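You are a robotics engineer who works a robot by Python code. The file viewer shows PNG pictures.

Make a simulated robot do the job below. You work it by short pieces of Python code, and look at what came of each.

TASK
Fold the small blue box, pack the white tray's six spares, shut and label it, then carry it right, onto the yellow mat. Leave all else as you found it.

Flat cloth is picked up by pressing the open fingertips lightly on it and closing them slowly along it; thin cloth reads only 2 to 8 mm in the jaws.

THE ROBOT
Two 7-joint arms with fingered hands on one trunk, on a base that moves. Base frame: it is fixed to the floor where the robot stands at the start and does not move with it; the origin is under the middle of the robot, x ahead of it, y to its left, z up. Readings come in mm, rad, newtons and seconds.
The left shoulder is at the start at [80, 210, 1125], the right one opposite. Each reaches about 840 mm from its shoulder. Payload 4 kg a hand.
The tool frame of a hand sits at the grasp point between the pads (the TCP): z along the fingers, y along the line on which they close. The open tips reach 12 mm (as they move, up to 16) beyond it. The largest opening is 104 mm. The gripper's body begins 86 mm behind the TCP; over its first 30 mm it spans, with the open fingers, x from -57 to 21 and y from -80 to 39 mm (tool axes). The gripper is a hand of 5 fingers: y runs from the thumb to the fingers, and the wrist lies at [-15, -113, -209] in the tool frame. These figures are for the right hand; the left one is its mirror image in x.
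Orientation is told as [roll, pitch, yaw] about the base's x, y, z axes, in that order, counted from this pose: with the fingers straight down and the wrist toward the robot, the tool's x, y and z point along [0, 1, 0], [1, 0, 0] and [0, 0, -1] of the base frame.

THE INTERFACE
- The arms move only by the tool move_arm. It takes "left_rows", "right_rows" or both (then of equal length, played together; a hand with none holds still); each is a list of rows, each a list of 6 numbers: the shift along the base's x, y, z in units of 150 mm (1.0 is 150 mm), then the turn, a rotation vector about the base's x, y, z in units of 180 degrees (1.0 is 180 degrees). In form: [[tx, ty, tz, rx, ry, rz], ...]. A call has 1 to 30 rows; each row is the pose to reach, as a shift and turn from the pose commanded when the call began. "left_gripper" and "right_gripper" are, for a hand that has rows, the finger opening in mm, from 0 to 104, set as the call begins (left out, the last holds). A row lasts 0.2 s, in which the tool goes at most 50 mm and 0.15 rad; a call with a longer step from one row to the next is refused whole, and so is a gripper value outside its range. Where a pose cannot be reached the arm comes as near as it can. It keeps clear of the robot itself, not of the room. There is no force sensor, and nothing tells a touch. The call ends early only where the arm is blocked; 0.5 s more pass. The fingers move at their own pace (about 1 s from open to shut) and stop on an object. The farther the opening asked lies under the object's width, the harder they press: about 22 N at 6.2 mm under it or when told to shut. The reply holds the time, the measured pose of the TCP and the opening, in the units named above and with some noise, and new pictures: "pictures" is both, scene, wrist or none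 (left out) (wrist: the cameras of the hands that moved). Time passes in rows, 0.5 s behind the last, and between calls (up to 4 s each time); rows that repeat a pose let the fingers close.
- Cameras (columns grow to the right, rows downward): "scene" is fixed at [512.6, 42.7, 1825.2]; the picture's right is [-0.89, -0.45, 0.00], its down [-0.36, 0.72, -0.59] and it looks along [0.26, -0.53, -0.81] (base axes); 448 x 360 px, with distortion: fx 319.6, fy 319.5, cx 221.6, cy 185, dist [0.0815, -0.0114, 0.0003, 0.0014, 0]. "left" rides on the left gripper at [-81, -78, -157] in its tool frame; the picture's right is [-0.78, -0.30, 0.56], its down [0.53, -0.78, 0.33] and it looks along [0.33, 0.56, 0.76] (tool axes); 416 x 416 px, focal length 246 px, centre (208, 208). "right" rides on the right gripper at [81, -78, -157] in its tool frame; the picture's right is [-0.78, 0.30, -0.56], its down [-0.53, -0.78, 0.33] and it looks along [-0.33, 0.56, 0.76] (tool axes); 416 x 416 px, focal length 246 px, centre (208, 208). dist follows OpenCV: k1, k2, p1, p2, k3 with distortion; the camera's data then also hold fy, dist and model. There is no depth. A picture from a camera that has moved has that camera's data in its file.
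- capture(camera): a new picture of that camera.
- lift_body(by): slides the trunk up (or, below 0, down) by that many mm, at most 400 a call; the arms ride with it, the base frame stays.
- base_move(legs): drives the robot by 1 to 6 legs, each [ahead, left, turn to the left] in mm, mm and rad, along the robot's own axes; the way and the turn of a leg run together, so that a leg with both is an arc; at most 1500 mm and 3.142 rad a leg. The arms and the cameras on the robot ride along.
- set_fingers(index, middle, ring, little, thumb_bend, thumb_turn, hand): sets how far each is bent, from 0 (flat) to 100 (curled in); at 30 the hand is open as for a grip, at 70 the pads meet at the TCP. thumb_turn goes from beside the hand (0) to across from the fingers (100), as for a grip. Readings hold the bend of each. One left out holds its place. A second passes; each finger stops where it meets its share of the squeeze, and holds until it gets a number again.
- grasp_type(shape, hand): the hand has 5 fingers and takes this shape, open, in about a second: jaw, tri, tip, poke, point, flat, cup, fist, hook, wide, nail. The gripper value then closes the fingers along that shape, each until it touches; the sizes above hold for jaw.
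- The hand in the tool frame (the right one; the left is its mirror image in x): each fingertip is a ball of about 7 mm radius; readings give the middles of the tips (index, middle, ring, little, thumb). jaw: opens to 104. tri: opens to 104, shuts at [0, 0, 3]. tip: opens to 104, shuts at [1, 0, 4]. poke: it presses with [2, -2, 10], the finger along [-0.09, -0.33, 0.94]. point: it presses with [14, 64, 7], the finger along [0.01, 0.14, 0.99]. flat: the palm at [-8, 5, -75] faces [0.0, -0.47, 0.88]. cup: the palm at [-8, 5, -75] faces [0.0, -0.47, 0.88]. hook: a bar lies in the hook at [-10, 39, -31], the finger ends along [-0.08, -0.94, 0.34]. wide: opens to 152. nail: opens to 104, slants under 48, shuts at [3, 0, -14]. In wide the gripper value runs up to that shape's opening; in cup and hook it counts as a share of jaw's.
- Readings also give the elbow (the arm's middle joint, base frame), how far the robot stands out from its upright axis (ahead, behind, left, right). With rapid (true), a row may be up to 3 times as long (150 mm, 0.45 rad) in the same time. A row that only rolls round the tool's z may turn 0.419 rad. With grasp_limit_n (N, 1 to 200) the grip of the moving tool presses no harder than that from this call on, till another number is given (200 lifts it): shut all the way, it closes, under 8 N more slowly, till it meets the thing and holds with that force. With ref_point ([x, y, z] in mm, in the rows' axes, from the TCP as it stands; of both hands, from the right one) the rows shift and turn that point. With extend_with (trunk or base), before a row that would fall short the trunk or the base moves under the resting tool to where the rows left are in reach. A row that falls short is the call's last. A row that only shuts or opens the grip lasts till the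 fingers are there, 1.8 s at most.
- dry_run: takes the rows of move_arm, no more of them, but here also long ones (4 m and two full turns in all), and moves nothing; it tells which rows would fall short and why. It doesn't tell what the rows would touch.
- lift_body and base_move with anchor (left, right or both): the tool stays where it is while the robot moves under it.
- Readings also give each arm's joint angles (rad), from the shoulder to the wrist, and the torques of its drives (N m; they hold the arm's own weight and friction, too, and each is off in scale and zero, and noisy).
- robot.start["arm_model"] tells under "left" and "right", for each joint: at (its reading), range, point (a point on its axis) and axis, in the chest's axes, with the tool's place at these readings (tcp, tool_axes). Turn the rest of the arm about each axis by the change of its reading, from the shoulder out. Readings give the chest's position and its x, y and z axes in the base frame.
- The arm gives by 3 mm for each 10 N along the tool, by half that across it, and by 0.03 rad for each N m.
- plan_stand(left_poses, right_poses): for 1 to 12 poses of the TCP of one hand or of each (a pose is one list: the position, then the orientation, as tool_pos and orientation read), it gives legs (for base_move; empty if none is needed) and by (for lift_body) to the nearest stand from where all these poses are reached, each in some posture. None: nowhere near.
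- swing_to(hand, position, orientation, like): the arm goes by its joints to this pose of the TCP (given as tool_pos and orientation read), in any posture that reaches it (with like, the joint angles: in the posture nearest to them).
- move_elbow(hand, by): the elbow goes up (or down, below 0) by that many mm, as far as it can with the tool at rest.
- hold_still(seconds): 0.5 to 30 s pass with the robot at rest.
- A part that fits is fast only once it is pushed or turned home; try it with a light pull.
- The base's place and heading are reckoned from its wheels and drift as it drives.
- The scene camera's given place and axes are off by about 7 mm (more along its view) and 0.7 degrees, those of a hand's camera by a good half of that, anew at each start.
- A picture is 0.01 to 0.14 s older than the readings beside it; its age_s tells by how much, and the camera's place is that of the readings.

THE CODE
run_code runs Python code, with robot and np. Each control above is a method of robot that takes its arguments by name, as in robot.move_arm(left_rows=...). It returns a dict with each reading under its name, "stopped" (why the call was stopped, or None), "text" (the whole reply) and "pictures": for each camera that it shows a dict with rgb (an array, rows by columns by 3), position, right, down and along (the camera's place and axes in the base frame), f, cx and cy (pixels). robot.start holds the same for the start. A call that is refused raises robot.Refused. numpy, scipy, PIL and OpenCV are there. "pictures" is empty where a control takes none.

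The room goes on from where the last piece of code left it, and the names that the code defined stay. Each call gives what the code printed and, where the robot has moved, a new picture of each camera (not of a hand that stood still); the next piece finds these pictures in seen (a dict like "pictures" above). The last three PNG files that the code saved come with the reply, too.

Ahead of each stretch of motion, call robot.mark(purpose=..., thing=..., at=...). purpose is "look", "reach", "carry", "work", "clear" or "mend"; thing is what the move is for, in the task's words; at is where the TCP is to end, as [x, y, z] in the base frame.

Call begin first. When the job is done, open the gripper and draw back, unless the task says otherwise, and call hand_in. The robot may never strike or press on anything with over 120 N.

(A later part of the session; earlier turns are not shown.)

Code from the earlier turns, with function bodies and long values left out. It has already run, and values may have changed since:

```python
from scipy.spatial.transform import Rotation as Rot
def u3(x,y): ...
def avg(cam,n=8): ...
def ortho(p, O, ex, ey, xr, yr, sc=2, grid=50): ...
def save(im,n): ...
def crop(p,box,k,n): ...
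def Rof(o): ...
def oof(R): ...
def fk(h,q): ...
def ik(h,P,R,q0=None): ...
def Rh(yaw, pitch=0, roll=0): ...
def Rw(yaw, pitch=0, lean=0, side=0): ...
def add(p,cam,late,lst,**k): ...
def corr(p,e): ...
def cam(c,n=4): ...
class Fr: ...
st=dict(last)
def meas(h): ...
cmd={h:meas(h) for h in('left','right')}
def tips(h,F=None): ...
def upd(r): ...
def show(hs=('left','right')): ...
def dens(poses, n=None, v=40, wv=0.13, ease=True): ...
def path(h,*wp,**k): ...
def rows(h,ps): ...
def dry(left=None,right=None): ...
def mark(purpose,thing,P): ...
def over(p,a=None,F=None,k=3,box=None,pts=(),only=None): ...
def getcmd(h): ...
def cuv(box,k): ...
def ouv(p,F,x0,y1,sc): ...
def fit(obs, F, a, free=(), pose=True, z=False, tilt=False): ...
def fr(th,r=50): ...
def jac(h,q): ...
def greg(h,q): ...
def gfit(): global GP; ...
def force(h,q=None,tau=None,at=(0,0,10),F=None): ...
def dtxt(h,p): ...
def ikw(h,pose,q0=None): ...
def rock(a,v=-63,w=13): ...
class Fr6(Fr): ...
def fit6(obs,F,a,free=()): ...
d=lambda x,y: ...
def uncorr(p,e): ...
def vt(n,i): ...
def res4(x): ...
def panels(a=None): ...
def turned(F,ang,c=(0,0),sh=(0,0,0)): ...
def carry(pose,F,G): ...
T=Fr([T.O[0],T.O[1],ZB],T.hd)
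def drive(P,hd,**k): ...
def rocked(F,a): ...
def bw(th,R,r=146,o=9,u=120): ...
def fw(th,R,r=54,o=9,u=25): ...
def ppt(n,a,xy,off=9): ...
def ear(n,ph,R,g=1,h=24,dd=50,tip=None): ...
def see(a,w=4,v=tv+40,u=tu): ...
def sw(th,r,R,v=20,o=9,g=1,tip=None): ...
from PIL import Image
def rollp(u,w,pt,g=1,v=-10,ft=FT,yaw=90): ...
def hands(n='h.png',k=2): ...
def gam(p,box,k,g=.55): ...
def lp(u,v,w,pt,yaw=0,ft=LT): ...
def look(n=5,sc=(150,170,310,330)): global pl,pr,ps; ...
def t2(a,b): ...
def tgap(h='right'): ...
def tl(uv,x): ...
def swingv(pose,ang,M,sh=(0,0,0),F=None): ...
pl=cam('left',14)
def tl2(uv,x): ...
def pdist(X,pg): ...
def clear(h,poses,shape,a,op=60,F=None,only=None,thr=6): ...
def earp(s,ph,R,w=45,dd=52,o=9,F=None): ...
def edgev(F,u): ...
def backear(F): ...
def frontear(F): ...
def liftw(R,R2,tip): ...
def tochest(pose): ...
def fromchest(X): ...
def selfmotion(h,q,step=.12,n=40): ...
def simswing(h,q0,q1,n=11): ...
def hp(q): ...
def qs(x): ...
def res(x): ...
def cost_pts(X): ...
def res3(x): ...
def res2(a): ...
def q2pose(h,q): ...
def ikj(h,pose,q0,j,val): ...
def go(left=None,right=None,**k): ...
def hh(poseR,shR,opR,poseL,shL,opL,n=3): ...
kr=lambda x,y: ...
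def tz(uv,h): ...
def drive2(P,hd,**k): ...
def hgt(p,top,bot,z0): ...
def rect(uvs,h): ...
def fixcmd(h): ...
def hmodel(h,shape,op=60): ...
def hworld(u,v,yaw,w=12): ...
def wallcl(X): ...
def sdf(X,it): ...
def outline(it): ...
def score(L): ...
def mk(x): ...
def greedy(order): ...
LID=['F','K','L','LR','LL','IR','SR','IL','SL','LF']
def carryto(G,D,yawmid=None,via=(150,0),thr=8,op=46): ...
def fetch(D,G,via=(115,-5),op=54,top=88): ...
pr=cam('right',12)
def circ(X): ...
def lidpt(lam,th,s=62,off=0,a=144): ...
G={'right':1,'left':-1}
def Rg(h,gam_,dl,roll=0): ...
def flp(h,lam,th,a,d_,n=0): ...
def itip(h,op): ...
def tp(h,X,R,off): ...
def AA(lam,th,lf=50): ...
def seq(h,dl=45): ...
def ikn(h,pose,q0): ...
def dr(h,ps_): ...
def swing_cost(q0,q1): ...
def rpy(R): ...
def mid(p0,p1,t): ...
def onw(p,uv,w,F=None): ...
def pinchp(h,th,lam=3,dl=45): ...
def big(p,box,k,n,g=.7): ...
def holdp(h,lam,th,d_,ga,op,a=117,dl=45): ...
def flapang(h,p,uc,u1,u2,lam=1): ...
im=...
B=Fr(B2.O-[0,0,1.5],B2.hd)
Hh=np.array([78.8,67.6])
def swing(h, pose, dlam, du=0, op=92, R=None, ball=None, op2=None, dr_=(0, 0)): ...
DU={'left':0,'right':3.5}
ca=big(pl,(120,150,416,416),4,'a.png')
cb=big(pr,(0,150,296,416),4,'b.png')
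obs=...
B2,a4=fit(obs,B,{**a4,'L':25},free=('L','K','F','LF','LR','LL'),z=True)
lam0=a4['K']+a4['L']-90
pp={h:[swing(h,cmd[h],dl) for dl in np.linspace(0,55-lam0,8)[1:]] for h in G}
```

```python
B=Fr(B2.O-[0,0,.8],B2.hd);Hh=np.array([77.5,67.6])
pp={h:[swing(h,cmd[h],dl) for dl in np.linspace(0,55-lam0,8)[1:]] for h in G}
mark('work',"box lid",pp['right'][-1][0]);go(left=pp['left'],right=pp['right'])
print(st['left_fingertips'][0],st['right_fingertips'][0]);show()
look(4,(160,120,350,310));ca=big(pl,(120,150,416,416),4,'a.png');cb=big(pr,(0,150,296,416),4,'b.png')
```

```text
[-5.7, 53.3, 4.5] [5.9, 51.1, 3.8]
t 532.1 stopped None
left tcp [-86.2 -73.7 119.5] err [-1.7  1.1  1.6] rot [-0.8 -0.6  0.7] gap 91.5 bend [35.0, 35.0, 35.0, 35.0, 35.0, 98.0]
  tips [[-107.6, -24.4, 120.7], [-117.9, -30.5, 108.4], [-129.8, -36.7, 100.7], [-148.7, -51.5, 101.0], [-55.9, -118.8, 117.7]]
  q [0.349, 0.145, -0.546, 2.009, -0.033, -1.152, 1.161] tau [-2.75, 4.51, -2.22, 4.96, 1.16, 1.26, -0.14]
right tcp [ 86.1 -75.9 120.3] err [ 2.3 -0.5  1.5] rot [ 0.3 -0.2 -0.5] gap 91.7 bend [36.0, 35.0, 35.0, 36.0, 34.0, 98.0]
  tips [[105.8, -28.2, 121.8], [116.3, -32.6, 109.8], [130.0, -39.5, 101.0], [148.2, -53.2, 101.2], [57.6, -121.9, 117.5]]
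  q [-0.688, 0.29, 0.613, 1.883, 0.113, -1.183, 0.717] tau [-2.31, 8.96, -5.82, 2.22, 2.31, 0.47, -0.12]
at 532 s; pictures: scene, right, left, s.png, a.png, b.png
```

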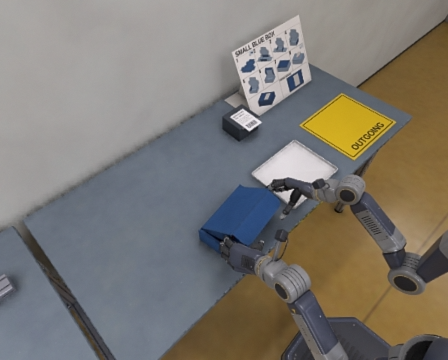

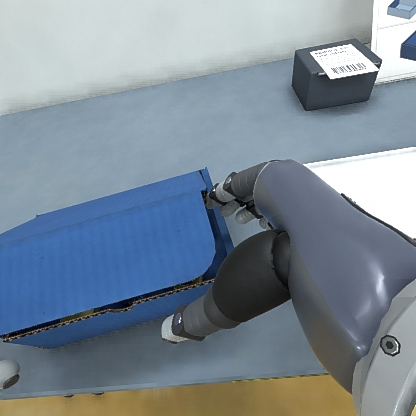

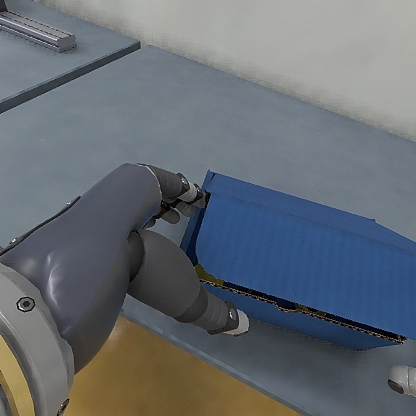

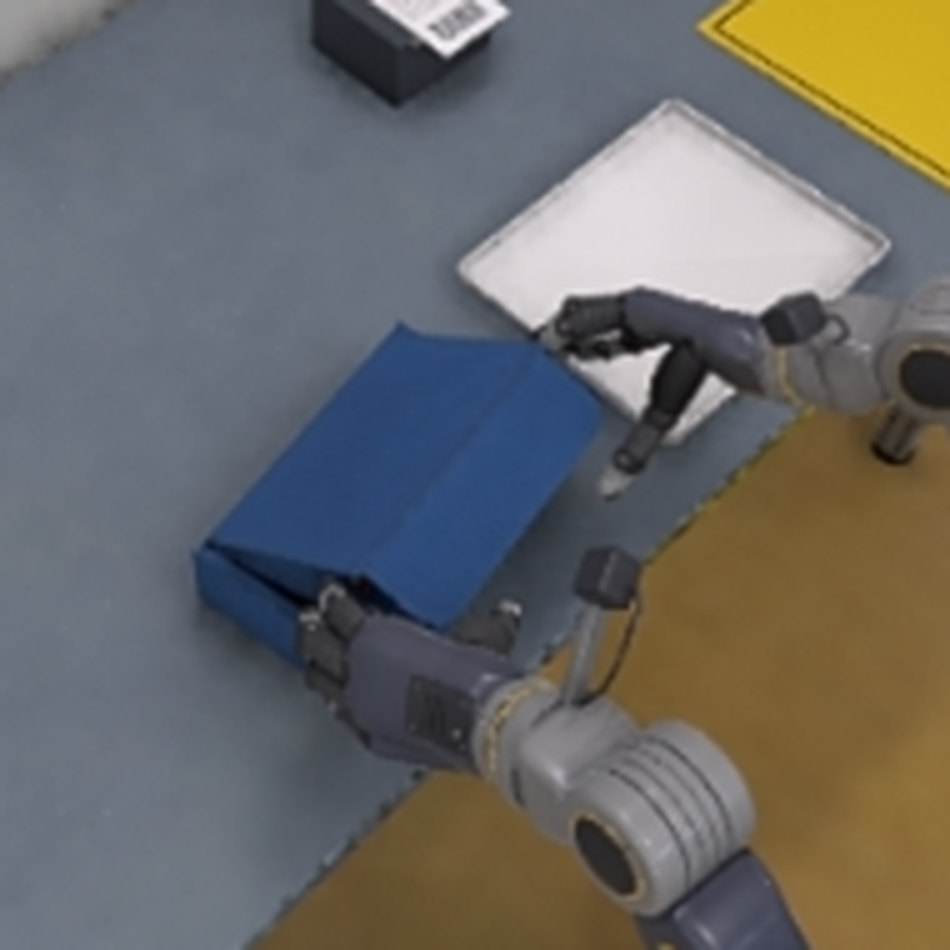

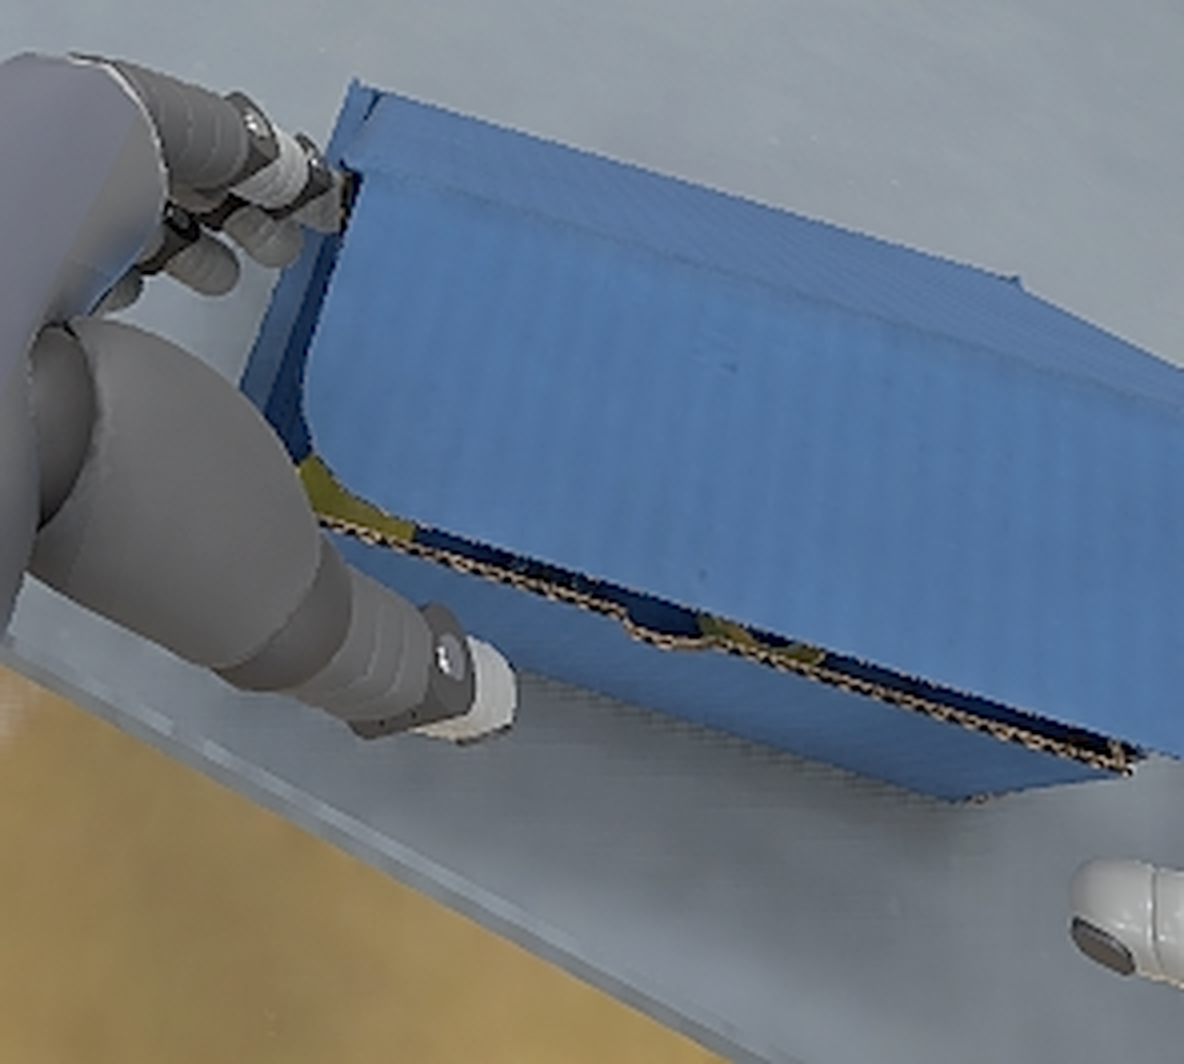

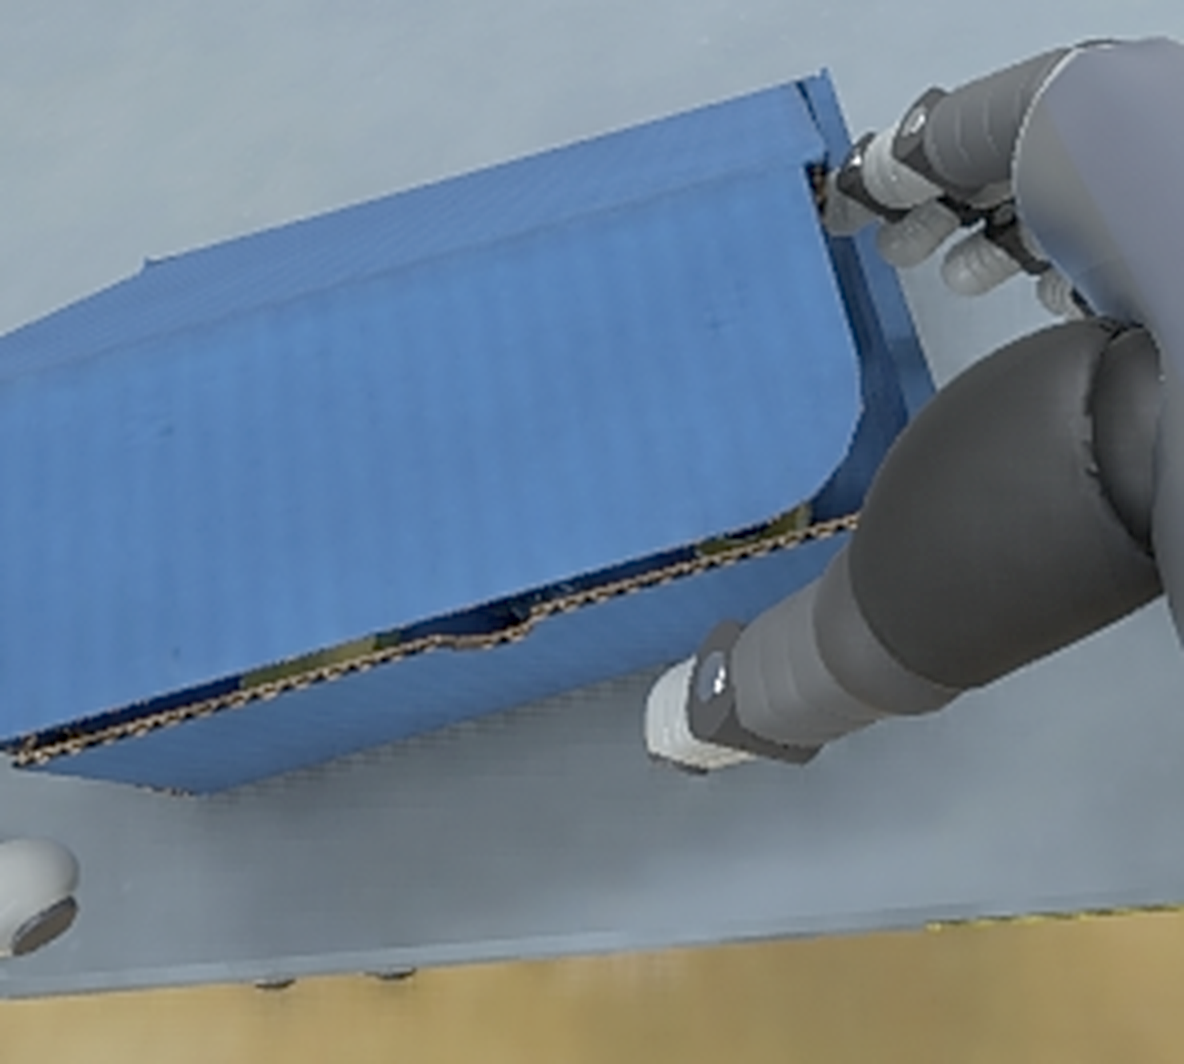

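```python
obs=[(pl,'L',3,ca(343,162)),(pl,'K',3,ca(357,82)),(pl,'K',2,ca(1017,279)),(pl,'L',(2,3),ca(1170,407)),(pl,'F',2,ca(1125,768)),(pl,'F',(2,3),ca(420,553)),(pl,'F',1,ca(960,800)),
(pl,'LF',(4,5),ca(500,553)),(pl,'LF',(4,5),ca(1000,708)),(pl,'LF',(0,7),ca(315,330)),
(pr,'L',2,cb(824,155)),(pr,'K',2,cb(826,72)),(pr,'K',3,cb(147,261)),(pr,'L',(2,3),cb(5,385)),(pr,'F',3,cb(22,760)),(pr,'F',(2,3),cb(780,541)),(pr,'F',0,cb(200,794)),
(pr,'LF',(4,5),cb(700,538)),(pr,'LF',(4,5),cb(150,701)),(pr,'LF',(1,2),cb(848,320))]
B2,a4=fit(obs,B,{**a4,'L':57},free=('L','K','F','LF'),z=True)
im=np.hstack([over(pl,a4,B2,k=2,only=['L','LF','K','F','base']),over(pr,a4,B2,k=2,only=['L','LF','K','F','base'])]);Image.fromarray(im).save('o.png')
for k in['L','LF','F']: print(k,np.array([B.loc(B2.P(x)) for x in panels(a4)[k]]).round(1).tolist())
for h in G:
    X=B2.loc(B.P(tips(h)[0]));l=np.radians(a4['K']+a4['L']-90);r=X[1:]-panels(a4)['L'][0,1:];print(h,X.round(1),'a,d',round(-r[0]*np.sin(l)+r[1]*np.cos(l),1),round(-r[0]*np.cos(l)-r[1]*np.sin(l),1))
```

```text
shift [ 0.4  2.2  3.2 -0.3] T [149.7  30.1   4.4] 9.0 {'L': 52.7, 'K': 91.5, 'F': 87.0, 'LF': 67.4} res [-0.5 -1.3  1.4  0.2 -1.4 -0.6 -0.2  2.3 -0.9 -2.1 -2.6 -0.5 -1.6 -1.4  0.2  1.8  0.2 -1.5  1.3  2.1  0.9  0.9 -2.5  1.1  0.4  1.9  0.9  1.8  0.7  0.4]
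L [[-103.6, 75.3, 70.8], [105.2, 74.0, 70.8], [104.5, -42.8, 154.9], [-104.3, -41.5, 154.9]]
LF [[-99.9, -41.6, 154.9], [100.1, -42.8, 154.9], [98.9, -81.8, 130.8], [93.9, -91.0, 125.1], [82.0, -95.1, 122.5], [-82.4, -94.2, 122.5], [-94.2, -89.9, 125.1], [-99.1, -80.6, 130.8]]
F [[-112.6, -71.4, 3.2], [112.5, -72.7, 3.2], [112.5, -76.2, 70.4], [-112.7, -74.9, 70.4]]
right [105.6 -29.8 118.6] a,d 112.8 18.4
left [-107.8  -27.2  117.6] a,d 110.1 17.7
at 532 s; pictures: o.png
```

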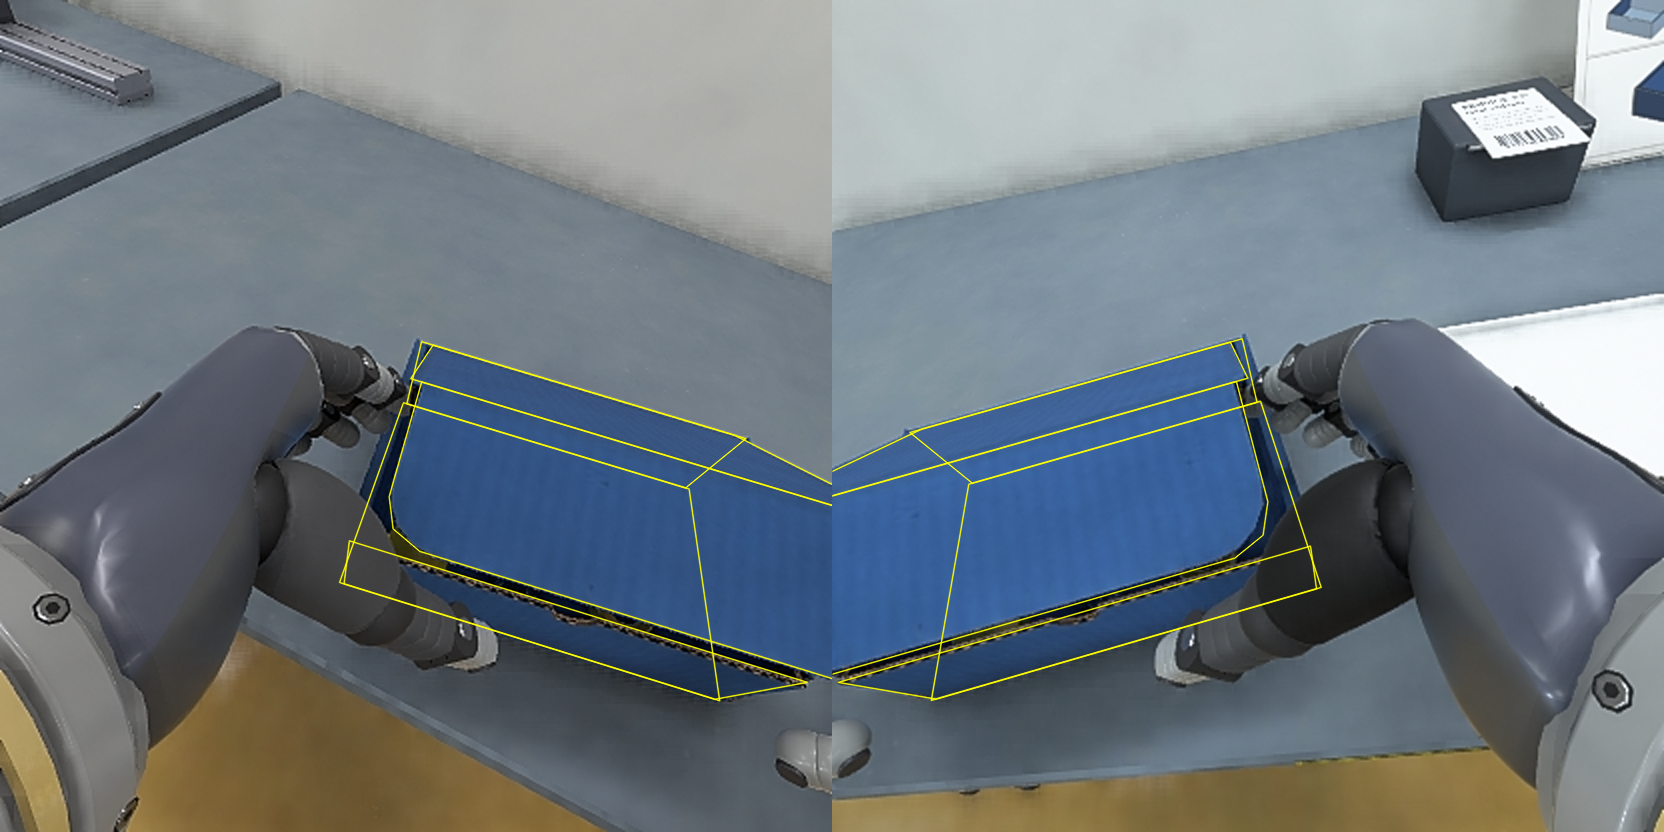

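```python
Hh=np.array([75.,69.]);lam0=54.3
TT=np.array(st['right_fingertips'][4]);IT=itip('right',92)
P0,R0c=cmd['right'];X0=B.loc(P0+R0c@IT);errR=B.loc(meas('right')[0])-B.loc(P0);print(X0,errR)
MB=np.array([B.eu,B.ev,B.ew]).T
def rot2(x,dl): t=np.radians(dl);r=np.array(x)-Hh;return Hh+[r[0]*np.cos(t)-r[1]*np.sin(t),r[0]*np.sin(t)+r[1]*np.cos(t)]
def thumbpose(lam,tvw,dl,uoff=0):
    R=R0c
    for _ in range(4):
        om=Rot.from_matrix((MB.T@R)@(MB.T@R0c).T).as_rotvec();roll=7*np.cross(om,[1,0,0])
        Xi=np.r_[X0[0]+uoff,rot2(X0[1:],lam-lam0)]+roll;D=np.linalg.norm(IT-TT);dv=np.array(tvw)-errR[1:]*[0,1]-Xi[1:]
        y=np.r_[np.sqrt(D*D-dv@dv),-dv]/D
        hz=np.cross([0,0,1],y);hz/=np.linalg.norm(hz);dn=np.cross(hz,y);z=np.cos(np.radians(dl))*hz+np.sin(np.radians(dl))*dn*np.sign(-dn[2])
        yt=(IT-TT)/D;zt=np.array([0,0,1.])-yt*yt[2];zt/=np.linalg.norm(zt)
        R=MB@np.array([np.cross(y,z),y,z]).T@np.array([np.cross(yt,zt),yt,zt])
    return tp('right',Xi,R,IT)
plan=[(58,55,(-124,122),45),(62,55,(-118,124),46),(62,55,lidpt(62,55,52,13),48),(62,68,lidpt(62,68,46,8.7),50),(62,85,lidpt(62,85,39,8.7),52),(62,103,lidpt(62,103,34,8.7),54),(67,102,lidpt(67,102,32,8.7),56),(72,100,lidpt(72,100,28,8.7),58)]
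PR=[thumbpose(l,t,dl) for l,th,t,dl in plan];PL=[swing('left',cmd['left'],l-lam0) for l,*_ in plan]
Fz=Fr(B.P(0,1.5,1.3),B.hd);x=np.array(st['right_joint angles'])
for (l,th,t,dl),p,pl2 in zip(plan,PR,PL):
    a_={**a4,'K':91,'L':l-1,'LF':th,'LR':98,'LL':98};x,e=ikn('right',p,x)
    print(l,th,'idx',B.loc(p[0]+p[1]@IT).round(0),'th',B.loc(p[0]+p[1]@TT).round(0),x.round(2),[(k,float(v[0])) for k,v in clear('right',[p],'jaw',a_,92,F=Fz,only=['L','LF','F','SR','IR','LR'],thr=6)],[(k,float(v[0])) for k,v in clear('left',[pl2],'jaw',a_,92,F=Fz,only=['LF','F','SL','IL'],thr=6)],hh(p,'jaw',92,pl2,'jaw',92,1))
print(dr('right',PR))
```

```text
[103.98 -25.92 120.48] [ 2.33 -0.5   1.45]
58 55 idx [104. -29. 114.] th [  54. -124.  121.] [-0.66  0.36  0.62  1.85  0.11 -1.3   0.74] [(('LR', 'itip'), -6.2), (('LR', 'idip'), 1.8), (('L', 'idip'), 4.8), (('LR', 'mtip'), 5.4)] [] [(96.0, 'ttip', 'ttip')]
62 55 idx [104. -33. 106.] th [  40. -118.  123.] [-0.74  0.39  0.61  1.84 -0.08 -1.36  0.97] [(('LR', 'itip'), -6.1), (('LR', 'idip'), 2.1), (('LR', 'mtip'), 3.9), (('L', 'idip'), 5.7)] [] [(84.4, 'ttip', 'ttip')]
62 55 idx [104. -35. 106.] th [  24. -104.  123.] [-0.84  0.43  0.57  1.81 -0.35 -1.38  1.25] [(('LR', 'itip'), -6.0), (('LR', 'idip'), 1.6), (('LR', 'mtip'), 2.2), (('LF', 'ttip'), 2.8)] [] [(71.5, 'ttip', 'ttip')]
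62 68 idx [104. -36. 106.] th [ 13. -93. 112.] [-0.92  0.43  0.5   1.74 -0.63 -1.37  1.48] [(('LR', 'itip'), -6.0), (('LF', 'ttip'), -1.5), (('LR', 'idip'), 0.1), (('LR', 'mtip'), 1.6), (('L', 'idip'), 5.5)] [] [(63.3, 'ttip', 'ttip')]
62 85 idx [104. -37. 107.] th [  6. -81. 107.] [-0.95  0.5   0.46  1.63 -0.83 -1.43  1.64] [(('LR', 'itip'), -6.0), (('LF', 'ttip'), -1.5), (('LR', 'idip'), -1.2), (('LR', 'mtip'), 0.5), (('L', 'idip'), 5.0), (('LR', 'mdip'), 5.6)] [] [(39.5, 'wr2', 'cam')]
62 103 idx [104. -38. 107.] th [  2. -69. 105.] [-0.96  0.58  0.44  1.51 -0.96 -1.5   1.75] [(('LR', 'itip'), -6.0), (('LR', 'idip'), -2.3), (('LF', 'ttip'), -1.3), (('LR', 'mtip'), -0.7), (('LR', 'mdip'), 4.1), (('LF', 'rtip'), 4.1), (('L', 'ipip'), 4.2), (('L', 'idip'), 4.6), (('LF', 'mdip'), 4.7), (('LF', 'mtip'), 5.9)] [] [(6.7, 'wr2', 'cam')]
67 102 idx [104. -40.  98.] th [  2. -72.  94.] [-0.96  0.58  0.44  1.49 -0.97 -1.52  1.75] [(('LR', 'itip'), -6.1), (('LR', 'idip'), -2.8), (('LF', 'ttip'), -1.3), (('LR', 'mtip'), -0.7), (('L', 'idip'), 2.8), (('L', 'ipip'), 3.4), (('LR', 'mdip'), 3.8), (('LF', 'mdip'), 4.6), (('LF', 'rtip'), 4.6), (('IR', 'rtip'), 4.6), (('SR', 'rtip'), 4.9), (('LF', 'mtip'), 5.3), (('LR', 'ipip'), 5.9)] [(('SL', 'mtip'), 6.0), (('SL', 'rtip'), 6.0)] [(0.9, 'wr2', 'cam')]
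72 100 idx [104. -42.  88.] th [  2. -74.  86.] [-0.96  0.58  0.44  1.47 -0.96 -1.53  1.74] [(('LR', 'itip'), -6.2), (('LR', 'idip'), -3.0), (('IR', 'rtip'), -2.7), (('SR', 'rtip'), -2.6), (('F', 'rtip'), -1.3), (('LF', 'ttip'), -1.3), (('LR', 'mtip'), -0.9), (('L', 'idip'), 1.2), (('IR', 'mtip'), 1.2), (('LR', 'mdip'), 3.3), (('SR', 'mtip'), 4.0), (('L', 'ipip'), 4.7), (('LF', 'mdip'), 4.7), (('LF', 'rtip'), 4.8), (('LF', 'mtip'), 5.1)] [(('SL', 'mtip'), -3.6), (('IL', 'mtip'), 0.6), (('SL', 'rtip'), 4.9)] [(-1.7, 'wr2', 'cam')]
every row is in reach
at 532 s; pictures: scene
```

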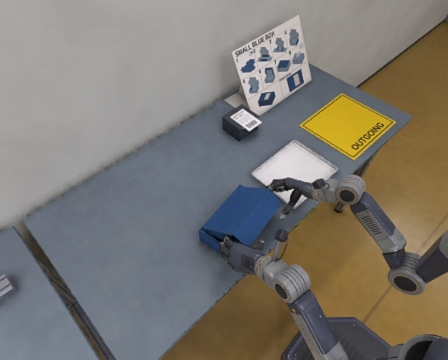

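```python
pr_=dens([cmd['right']]+PR[:4],v=14,wv=.1);n=len(pr_)
pl_=dens([cmd['left']]+PL[:2],n=max(2,int(round(n*.45))));print(n,len(pl_))
mark('work',"box lid's front flap",pr_[-1][0]);go(left=pl_,right=pr_);show()
look(4,(160,120,350,310));ca=big(pl,(120,150,416,416),4,'a.png');cb=big(pr,(0,150,296,416),4,'b.png')
```

```text
7 3
t 534.0 stopped None
left tcp [-86.2 -80.5 107.4] err [-1.7  0.2  3.5] rot [-0.9 -0.4  0.7] gap 91.6 bend [35.0, 35.0, 35.0, 35.0, 35.0, 98.0]
  tips [[-107.6, -31.1, 108.4], [-117.9, -37.3, 96.1], [-129.7, -43.5, 88.4], [-148.6, -58.3, 88.6], [-55.9, -125.6, 105.8]]
  q [0.356, 0.089, -0.545, 2.007, -0.04, -1.101, 1.138] tau [-1.88, 4.21, -1.94, 5.16, 0.97, 1.22, -0.19]
right tcp [ 62.3 -68.3 110.4] err [ 1.  -0.6  0.1] rot [ 0.3 -0.1 -0. ] gap 91.1 bend [34.0, 35.0, 35.0, 36.0, 35.0, 98.0]
  tips [[106.6, -36.1, 105.8], [109.8, -47.8, 95.4], [117.8, -61.7, 88.0], [126.6, -82.6, 90.7], [15.1, -93.8, 112.1]]
  q [-0.918, 0.431, 0.497, 1.756, -0.627, -1.375, 1.48] tau [-1.62, 10.74, -5.1, 2.25, 0.52, 1.55, 0.02]
at 534 s; pictures: scene, right, left, s.png, a.png, b.png
```

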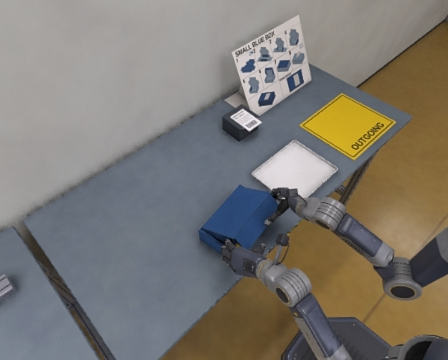

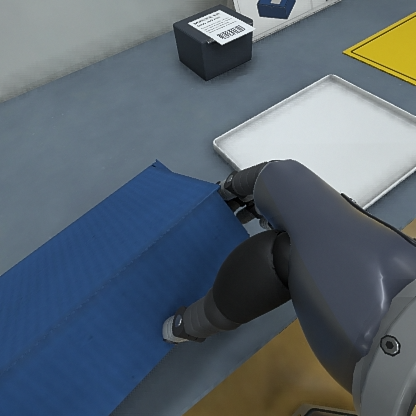

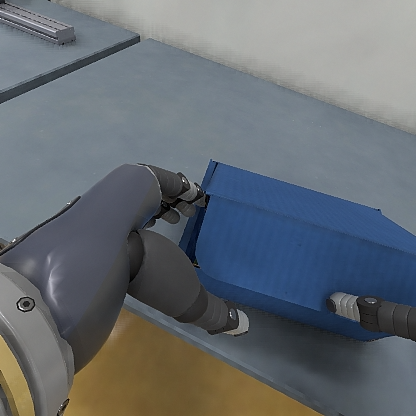

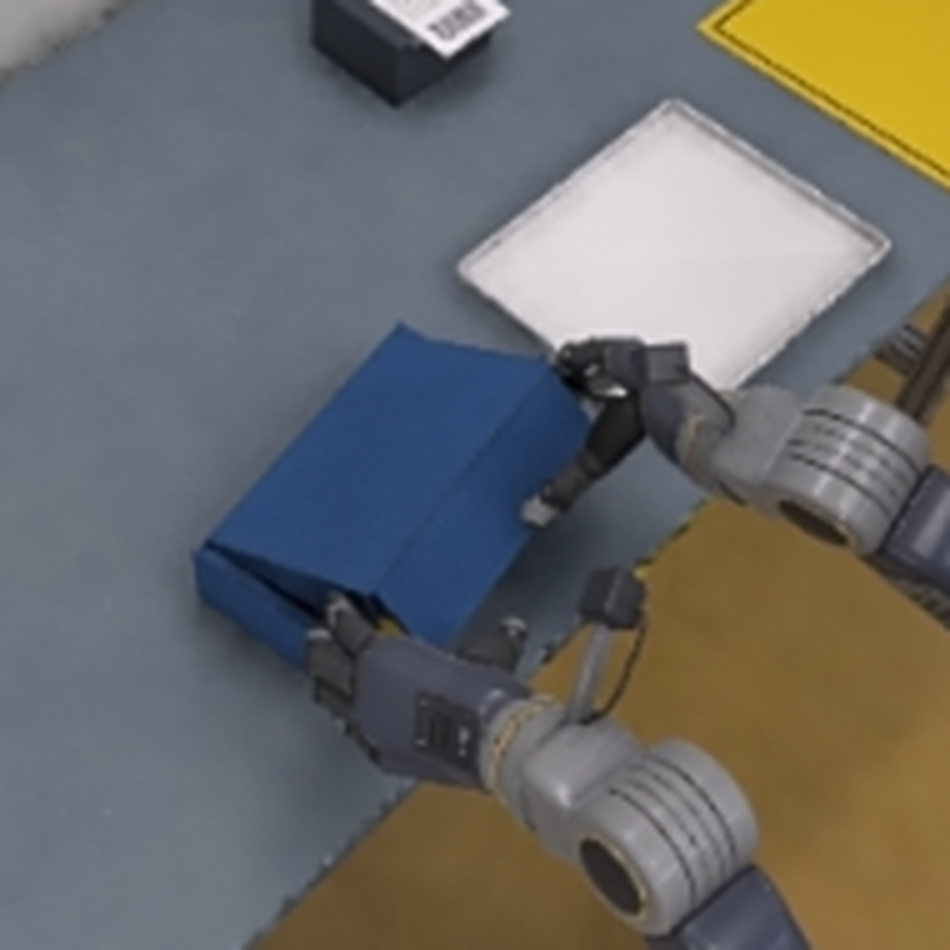

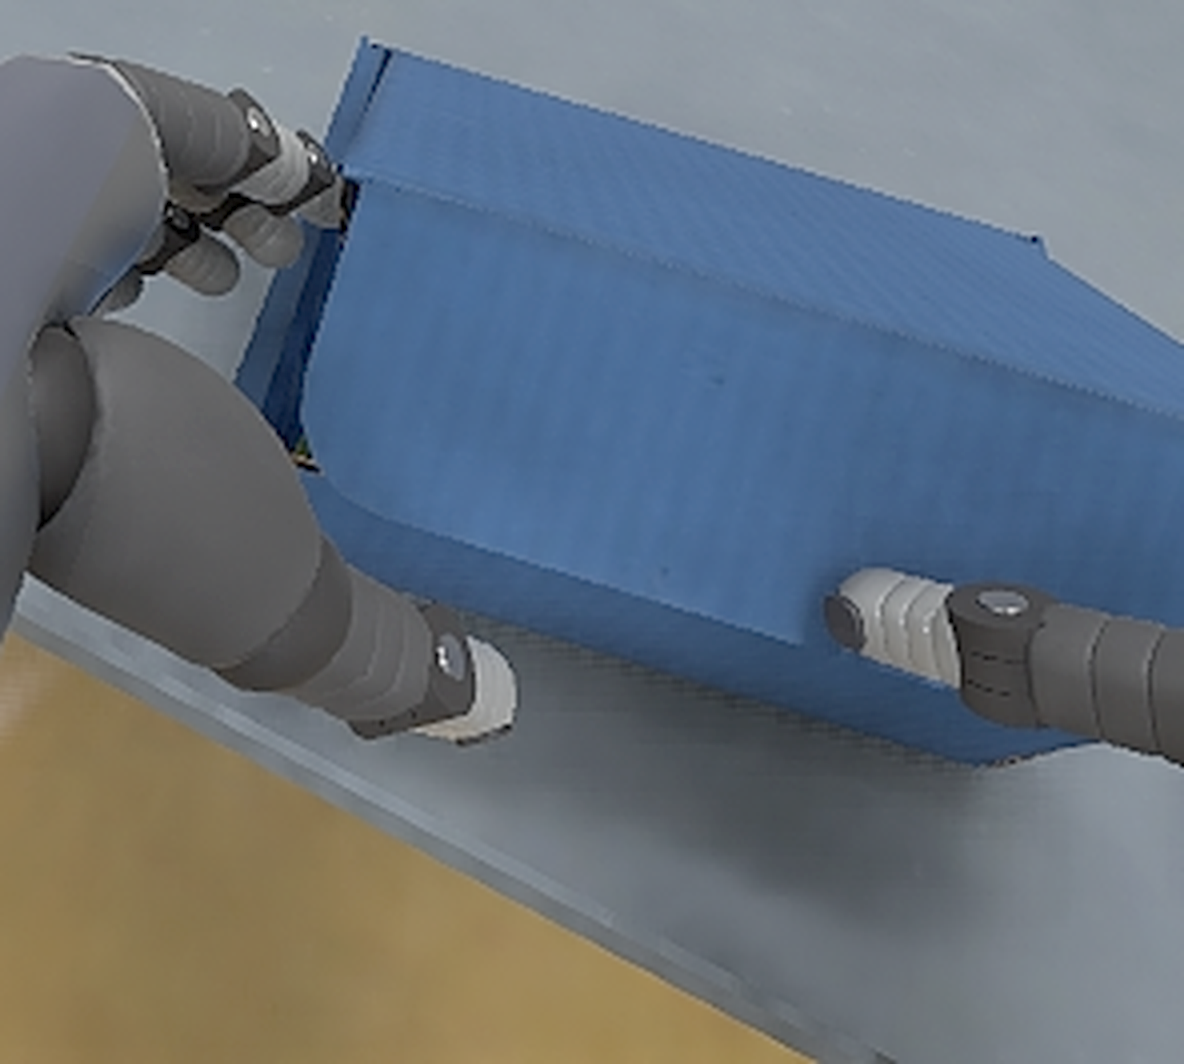

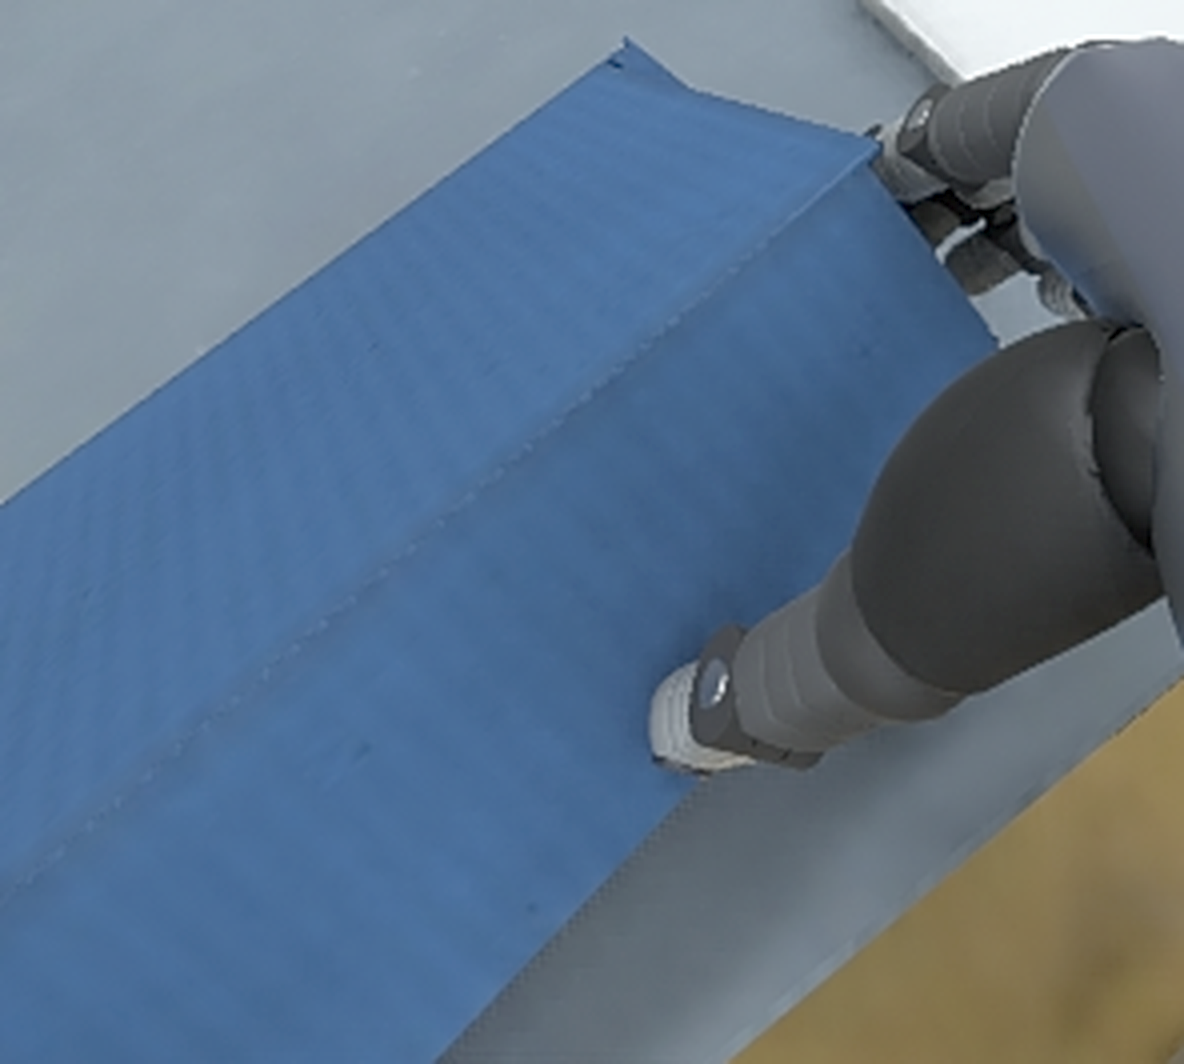

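```python
mark('work',"box lid's front flap",cmd['right'][0])
r=upd(robot.set_fingers(thumb_bend=70,hand='right'));print(st['right_bend'],tips('right')[[0,4]].round(1).tolist())
if st['right_bend'][4]<66: r=upd(robot.hold_still(seconds=1.0))
show();look(4,(160,120,350,310));ca=big(pl,(120,150,416,416),4,'a.png');cb=big(pr,(0,150,296,416),4,'b.png')
```

```text
[33.0, 35.0, 35.0, 36.0, 76.0, 100.0] [[106.9, -36.4, 107.9], [62.2, -67.4, 115.2]]
t 535.2 stopped None
left tcp [-85.8 -80.4 107.1] err [-1.3  0.3  3.2] rot [-0.9 -0.4  0.4] gap 91.4 bend [35.0, 35.0, 35.0, 35.0, 35.0, 98.0]
  tips [[-107.0, -30.9, 108.2], [-117.3, -37.0, 95.8], [-129.2, -43.2, 88.2], [-148.1, -57.9, 88.4], [-55.7, -125.6, 105.4]]
  q [0.356, 0.091, -0.545, 2.005, -0.038, -1.103, 1.136] tau [-1.57, 4.26, -1.7, 5.45, 0.82, 1.18, -0.17]
right tcp [ 61.6 -69.  112.4] err [ 0.3 -1.4  2.1] rot [ 0.5 -0.   0.1] gap 39.0 bend [33.0, 35.0, 35.0, 36.0, 76.0, 100.0]
  tips [[106.9, -36.4, 107.9], [109.0, -48.5, 97.2], [117.0, -62.4, 89.9], [125.9, -83.2, 92.5], [62.2, -67.4, 115.2]]
  q [-0.92, 0.431, 0.497, 1.758, -0.625, -1.375, 1.48] tau [-0.86, 10.0, -4.32, 2.22, 0.25, 1.69, 0.04]
at 535 s; pictures: scene, right, s.png, a.png, b.png
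```

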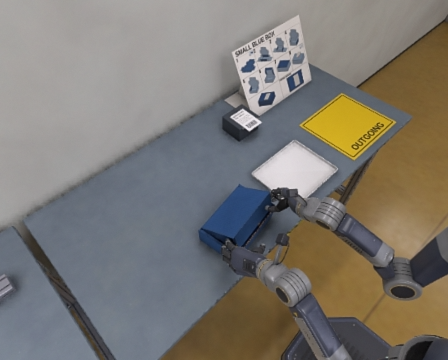

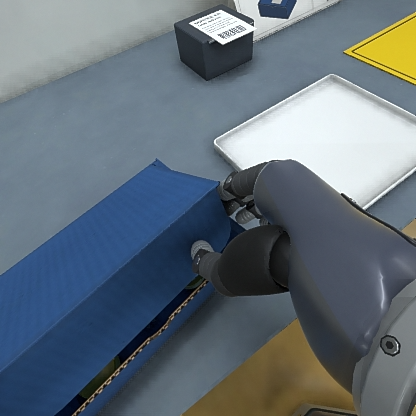

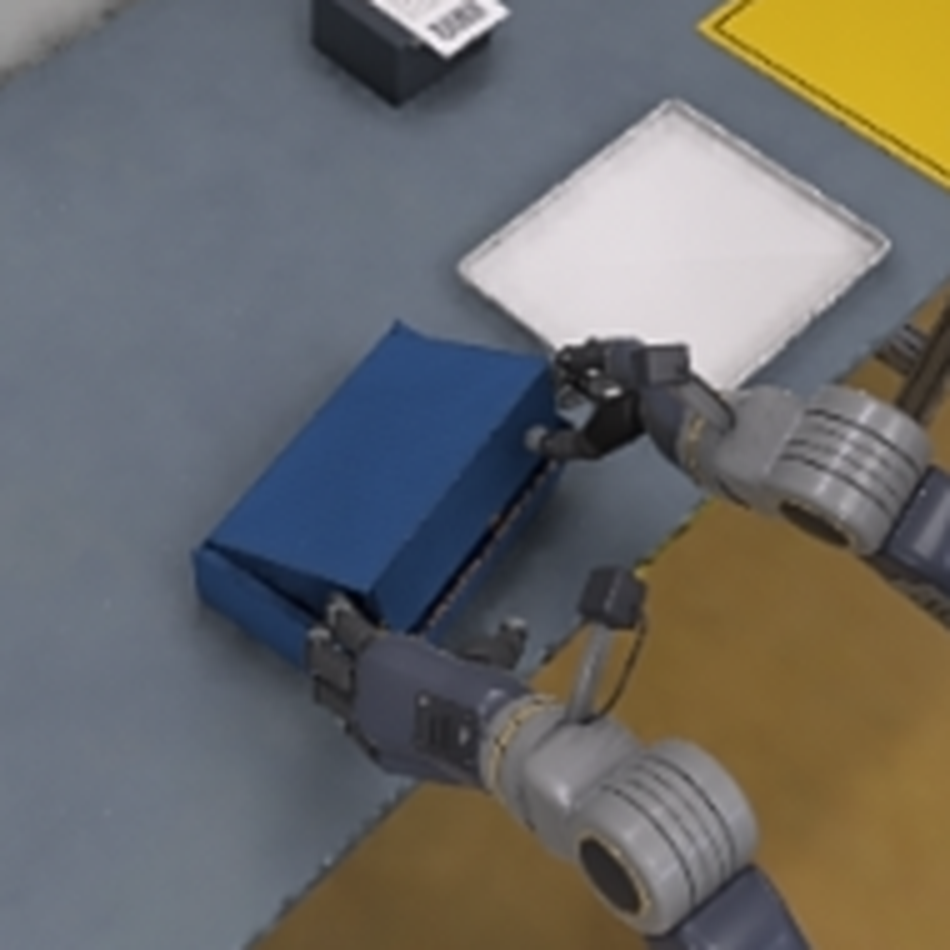

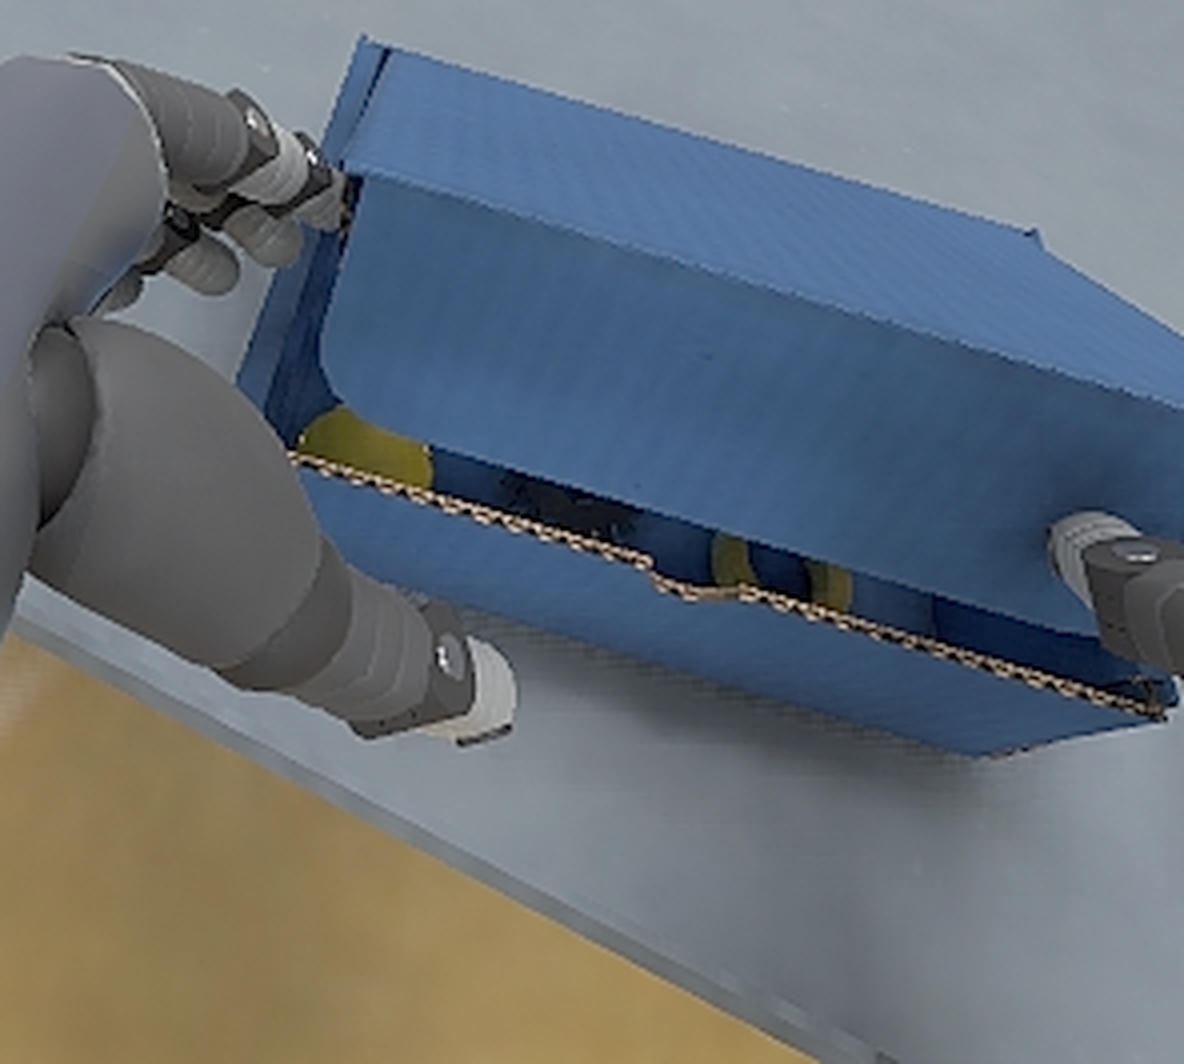

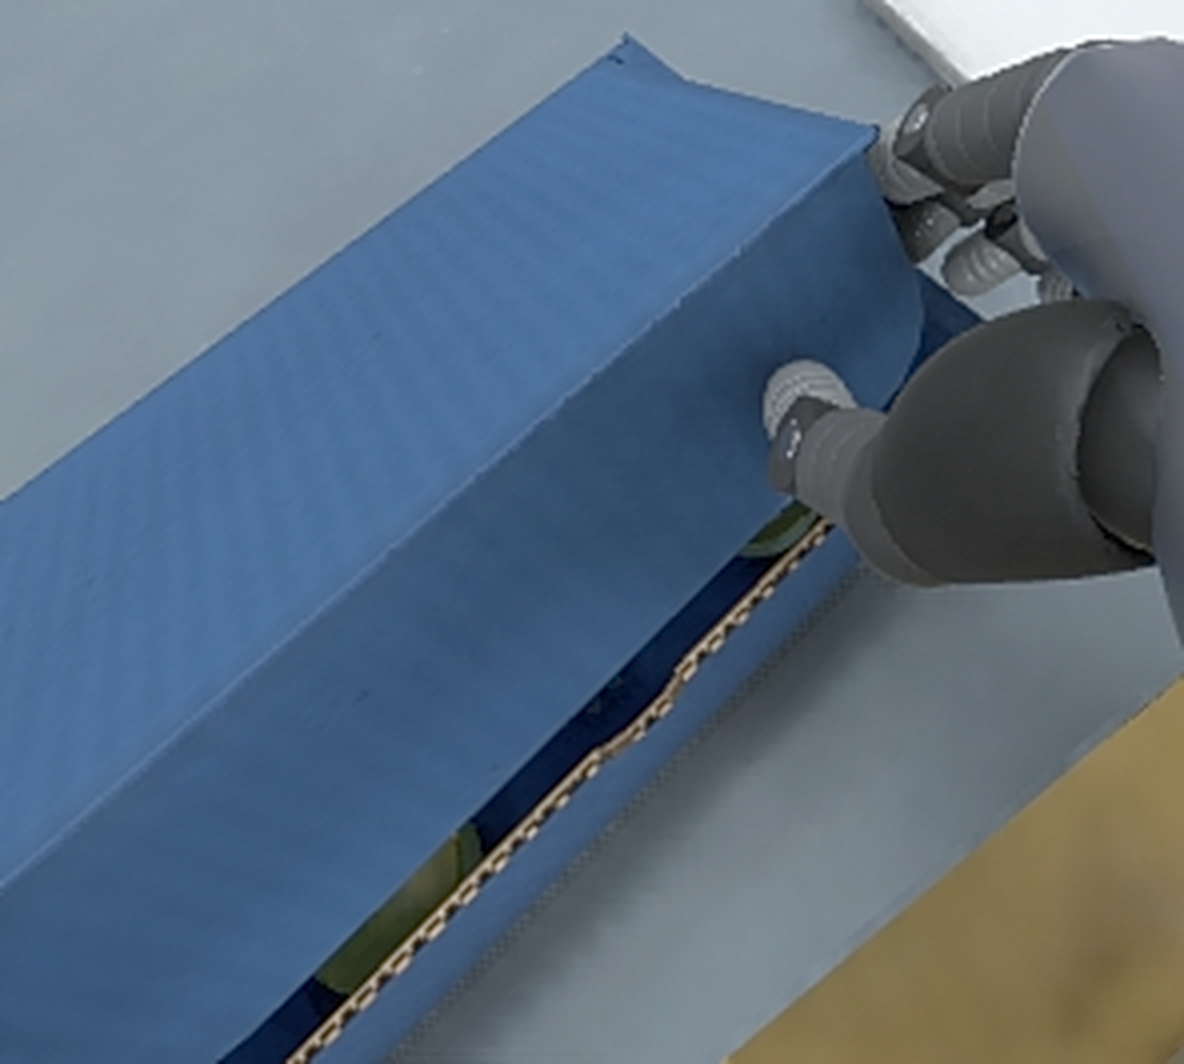

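```python
obs=[(pl,'L',3,ca(341,162)),(pl,'K',3,ca(364,38)),(pl,'K',2,ca(1037,231)),(pl,'L',(2,3),ca(1170,403)),(pl,'F',2,ca(1160,716)),(pl,'F',(2,3),ca(420,493)),(pl,'F',1,ca(980,757)),
(pl,'LF',(4,5),ca(500,466)),(pl,'LF',(4,5),ca(1000,608)),
(pr,'L',2,cb(875,128)),(pr,'K',2,cb(627,36)),(pr,'L',(2,3),cb(5,884)),(pr,'F',(2,3),cb(780,572)),(pr,'F',(2,3),cb(310,1048)),
(pr,'LF',(4,5),cb(700,598)),(pr,'LF',(4,5),cb(240,1040))]
B2,a4=fit(obs,B,{**a4,'L':61,'LF':102},free=('L','K','F','LF'),z=True)
for k in['L','LF','F']: print(k,np.array([B.loc(B2.P(x)) for x in panels(a4)[k]]).round(1).tolist())
im=np.hstack([over(pl,a4,B2,k=2,only=['L','LF','K','F']),over(pr,a4,B2,k=2,only=['L','LF','K','F'])]);Image.fromarray(im).save('o.png')
```

```text
shift [1.1 3.9 1.4 0. ] T [150.2  32.    2.6] 9.4 {'L': 59.7, 'K': 90.4, 'F': 87.1, 'LF': 99.4} res [ 1.3 -0.9  2.2  0.4 -2.  -0.  -0.5  2.5 -0.7 -0.6 -1.2  0.1 -0.9  0.4  0.5  1.6 -1.4  2.5  0.2  0.4  0.3 -0.5  1.1]
L [[-103.3, 77.6, 69.0], [105.5, 77.7, 69.0], [105.6, -47.1, 140.7], [-103.3, -47.2, 140.7]]
LF [[-98.8, -47.2, 140.7], [101.2, -47.1, 140.7], [100.2, -63.1, 97.8], [95.2, -67.0, 87.6], [83.3, -68.7, 83.0], [-81.0, -68.8, 83.0], [-92.9, -67.1, 87.6], [-97.8, -63.2, 97.8]]
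F [[-111.4, -70.4, 1.4], [113.7, -70.2, 1.4], [113.7, -73.7, 68.6], [-111.4, -73.8, 68.6]]
at 535 s; pictures: o.png
```

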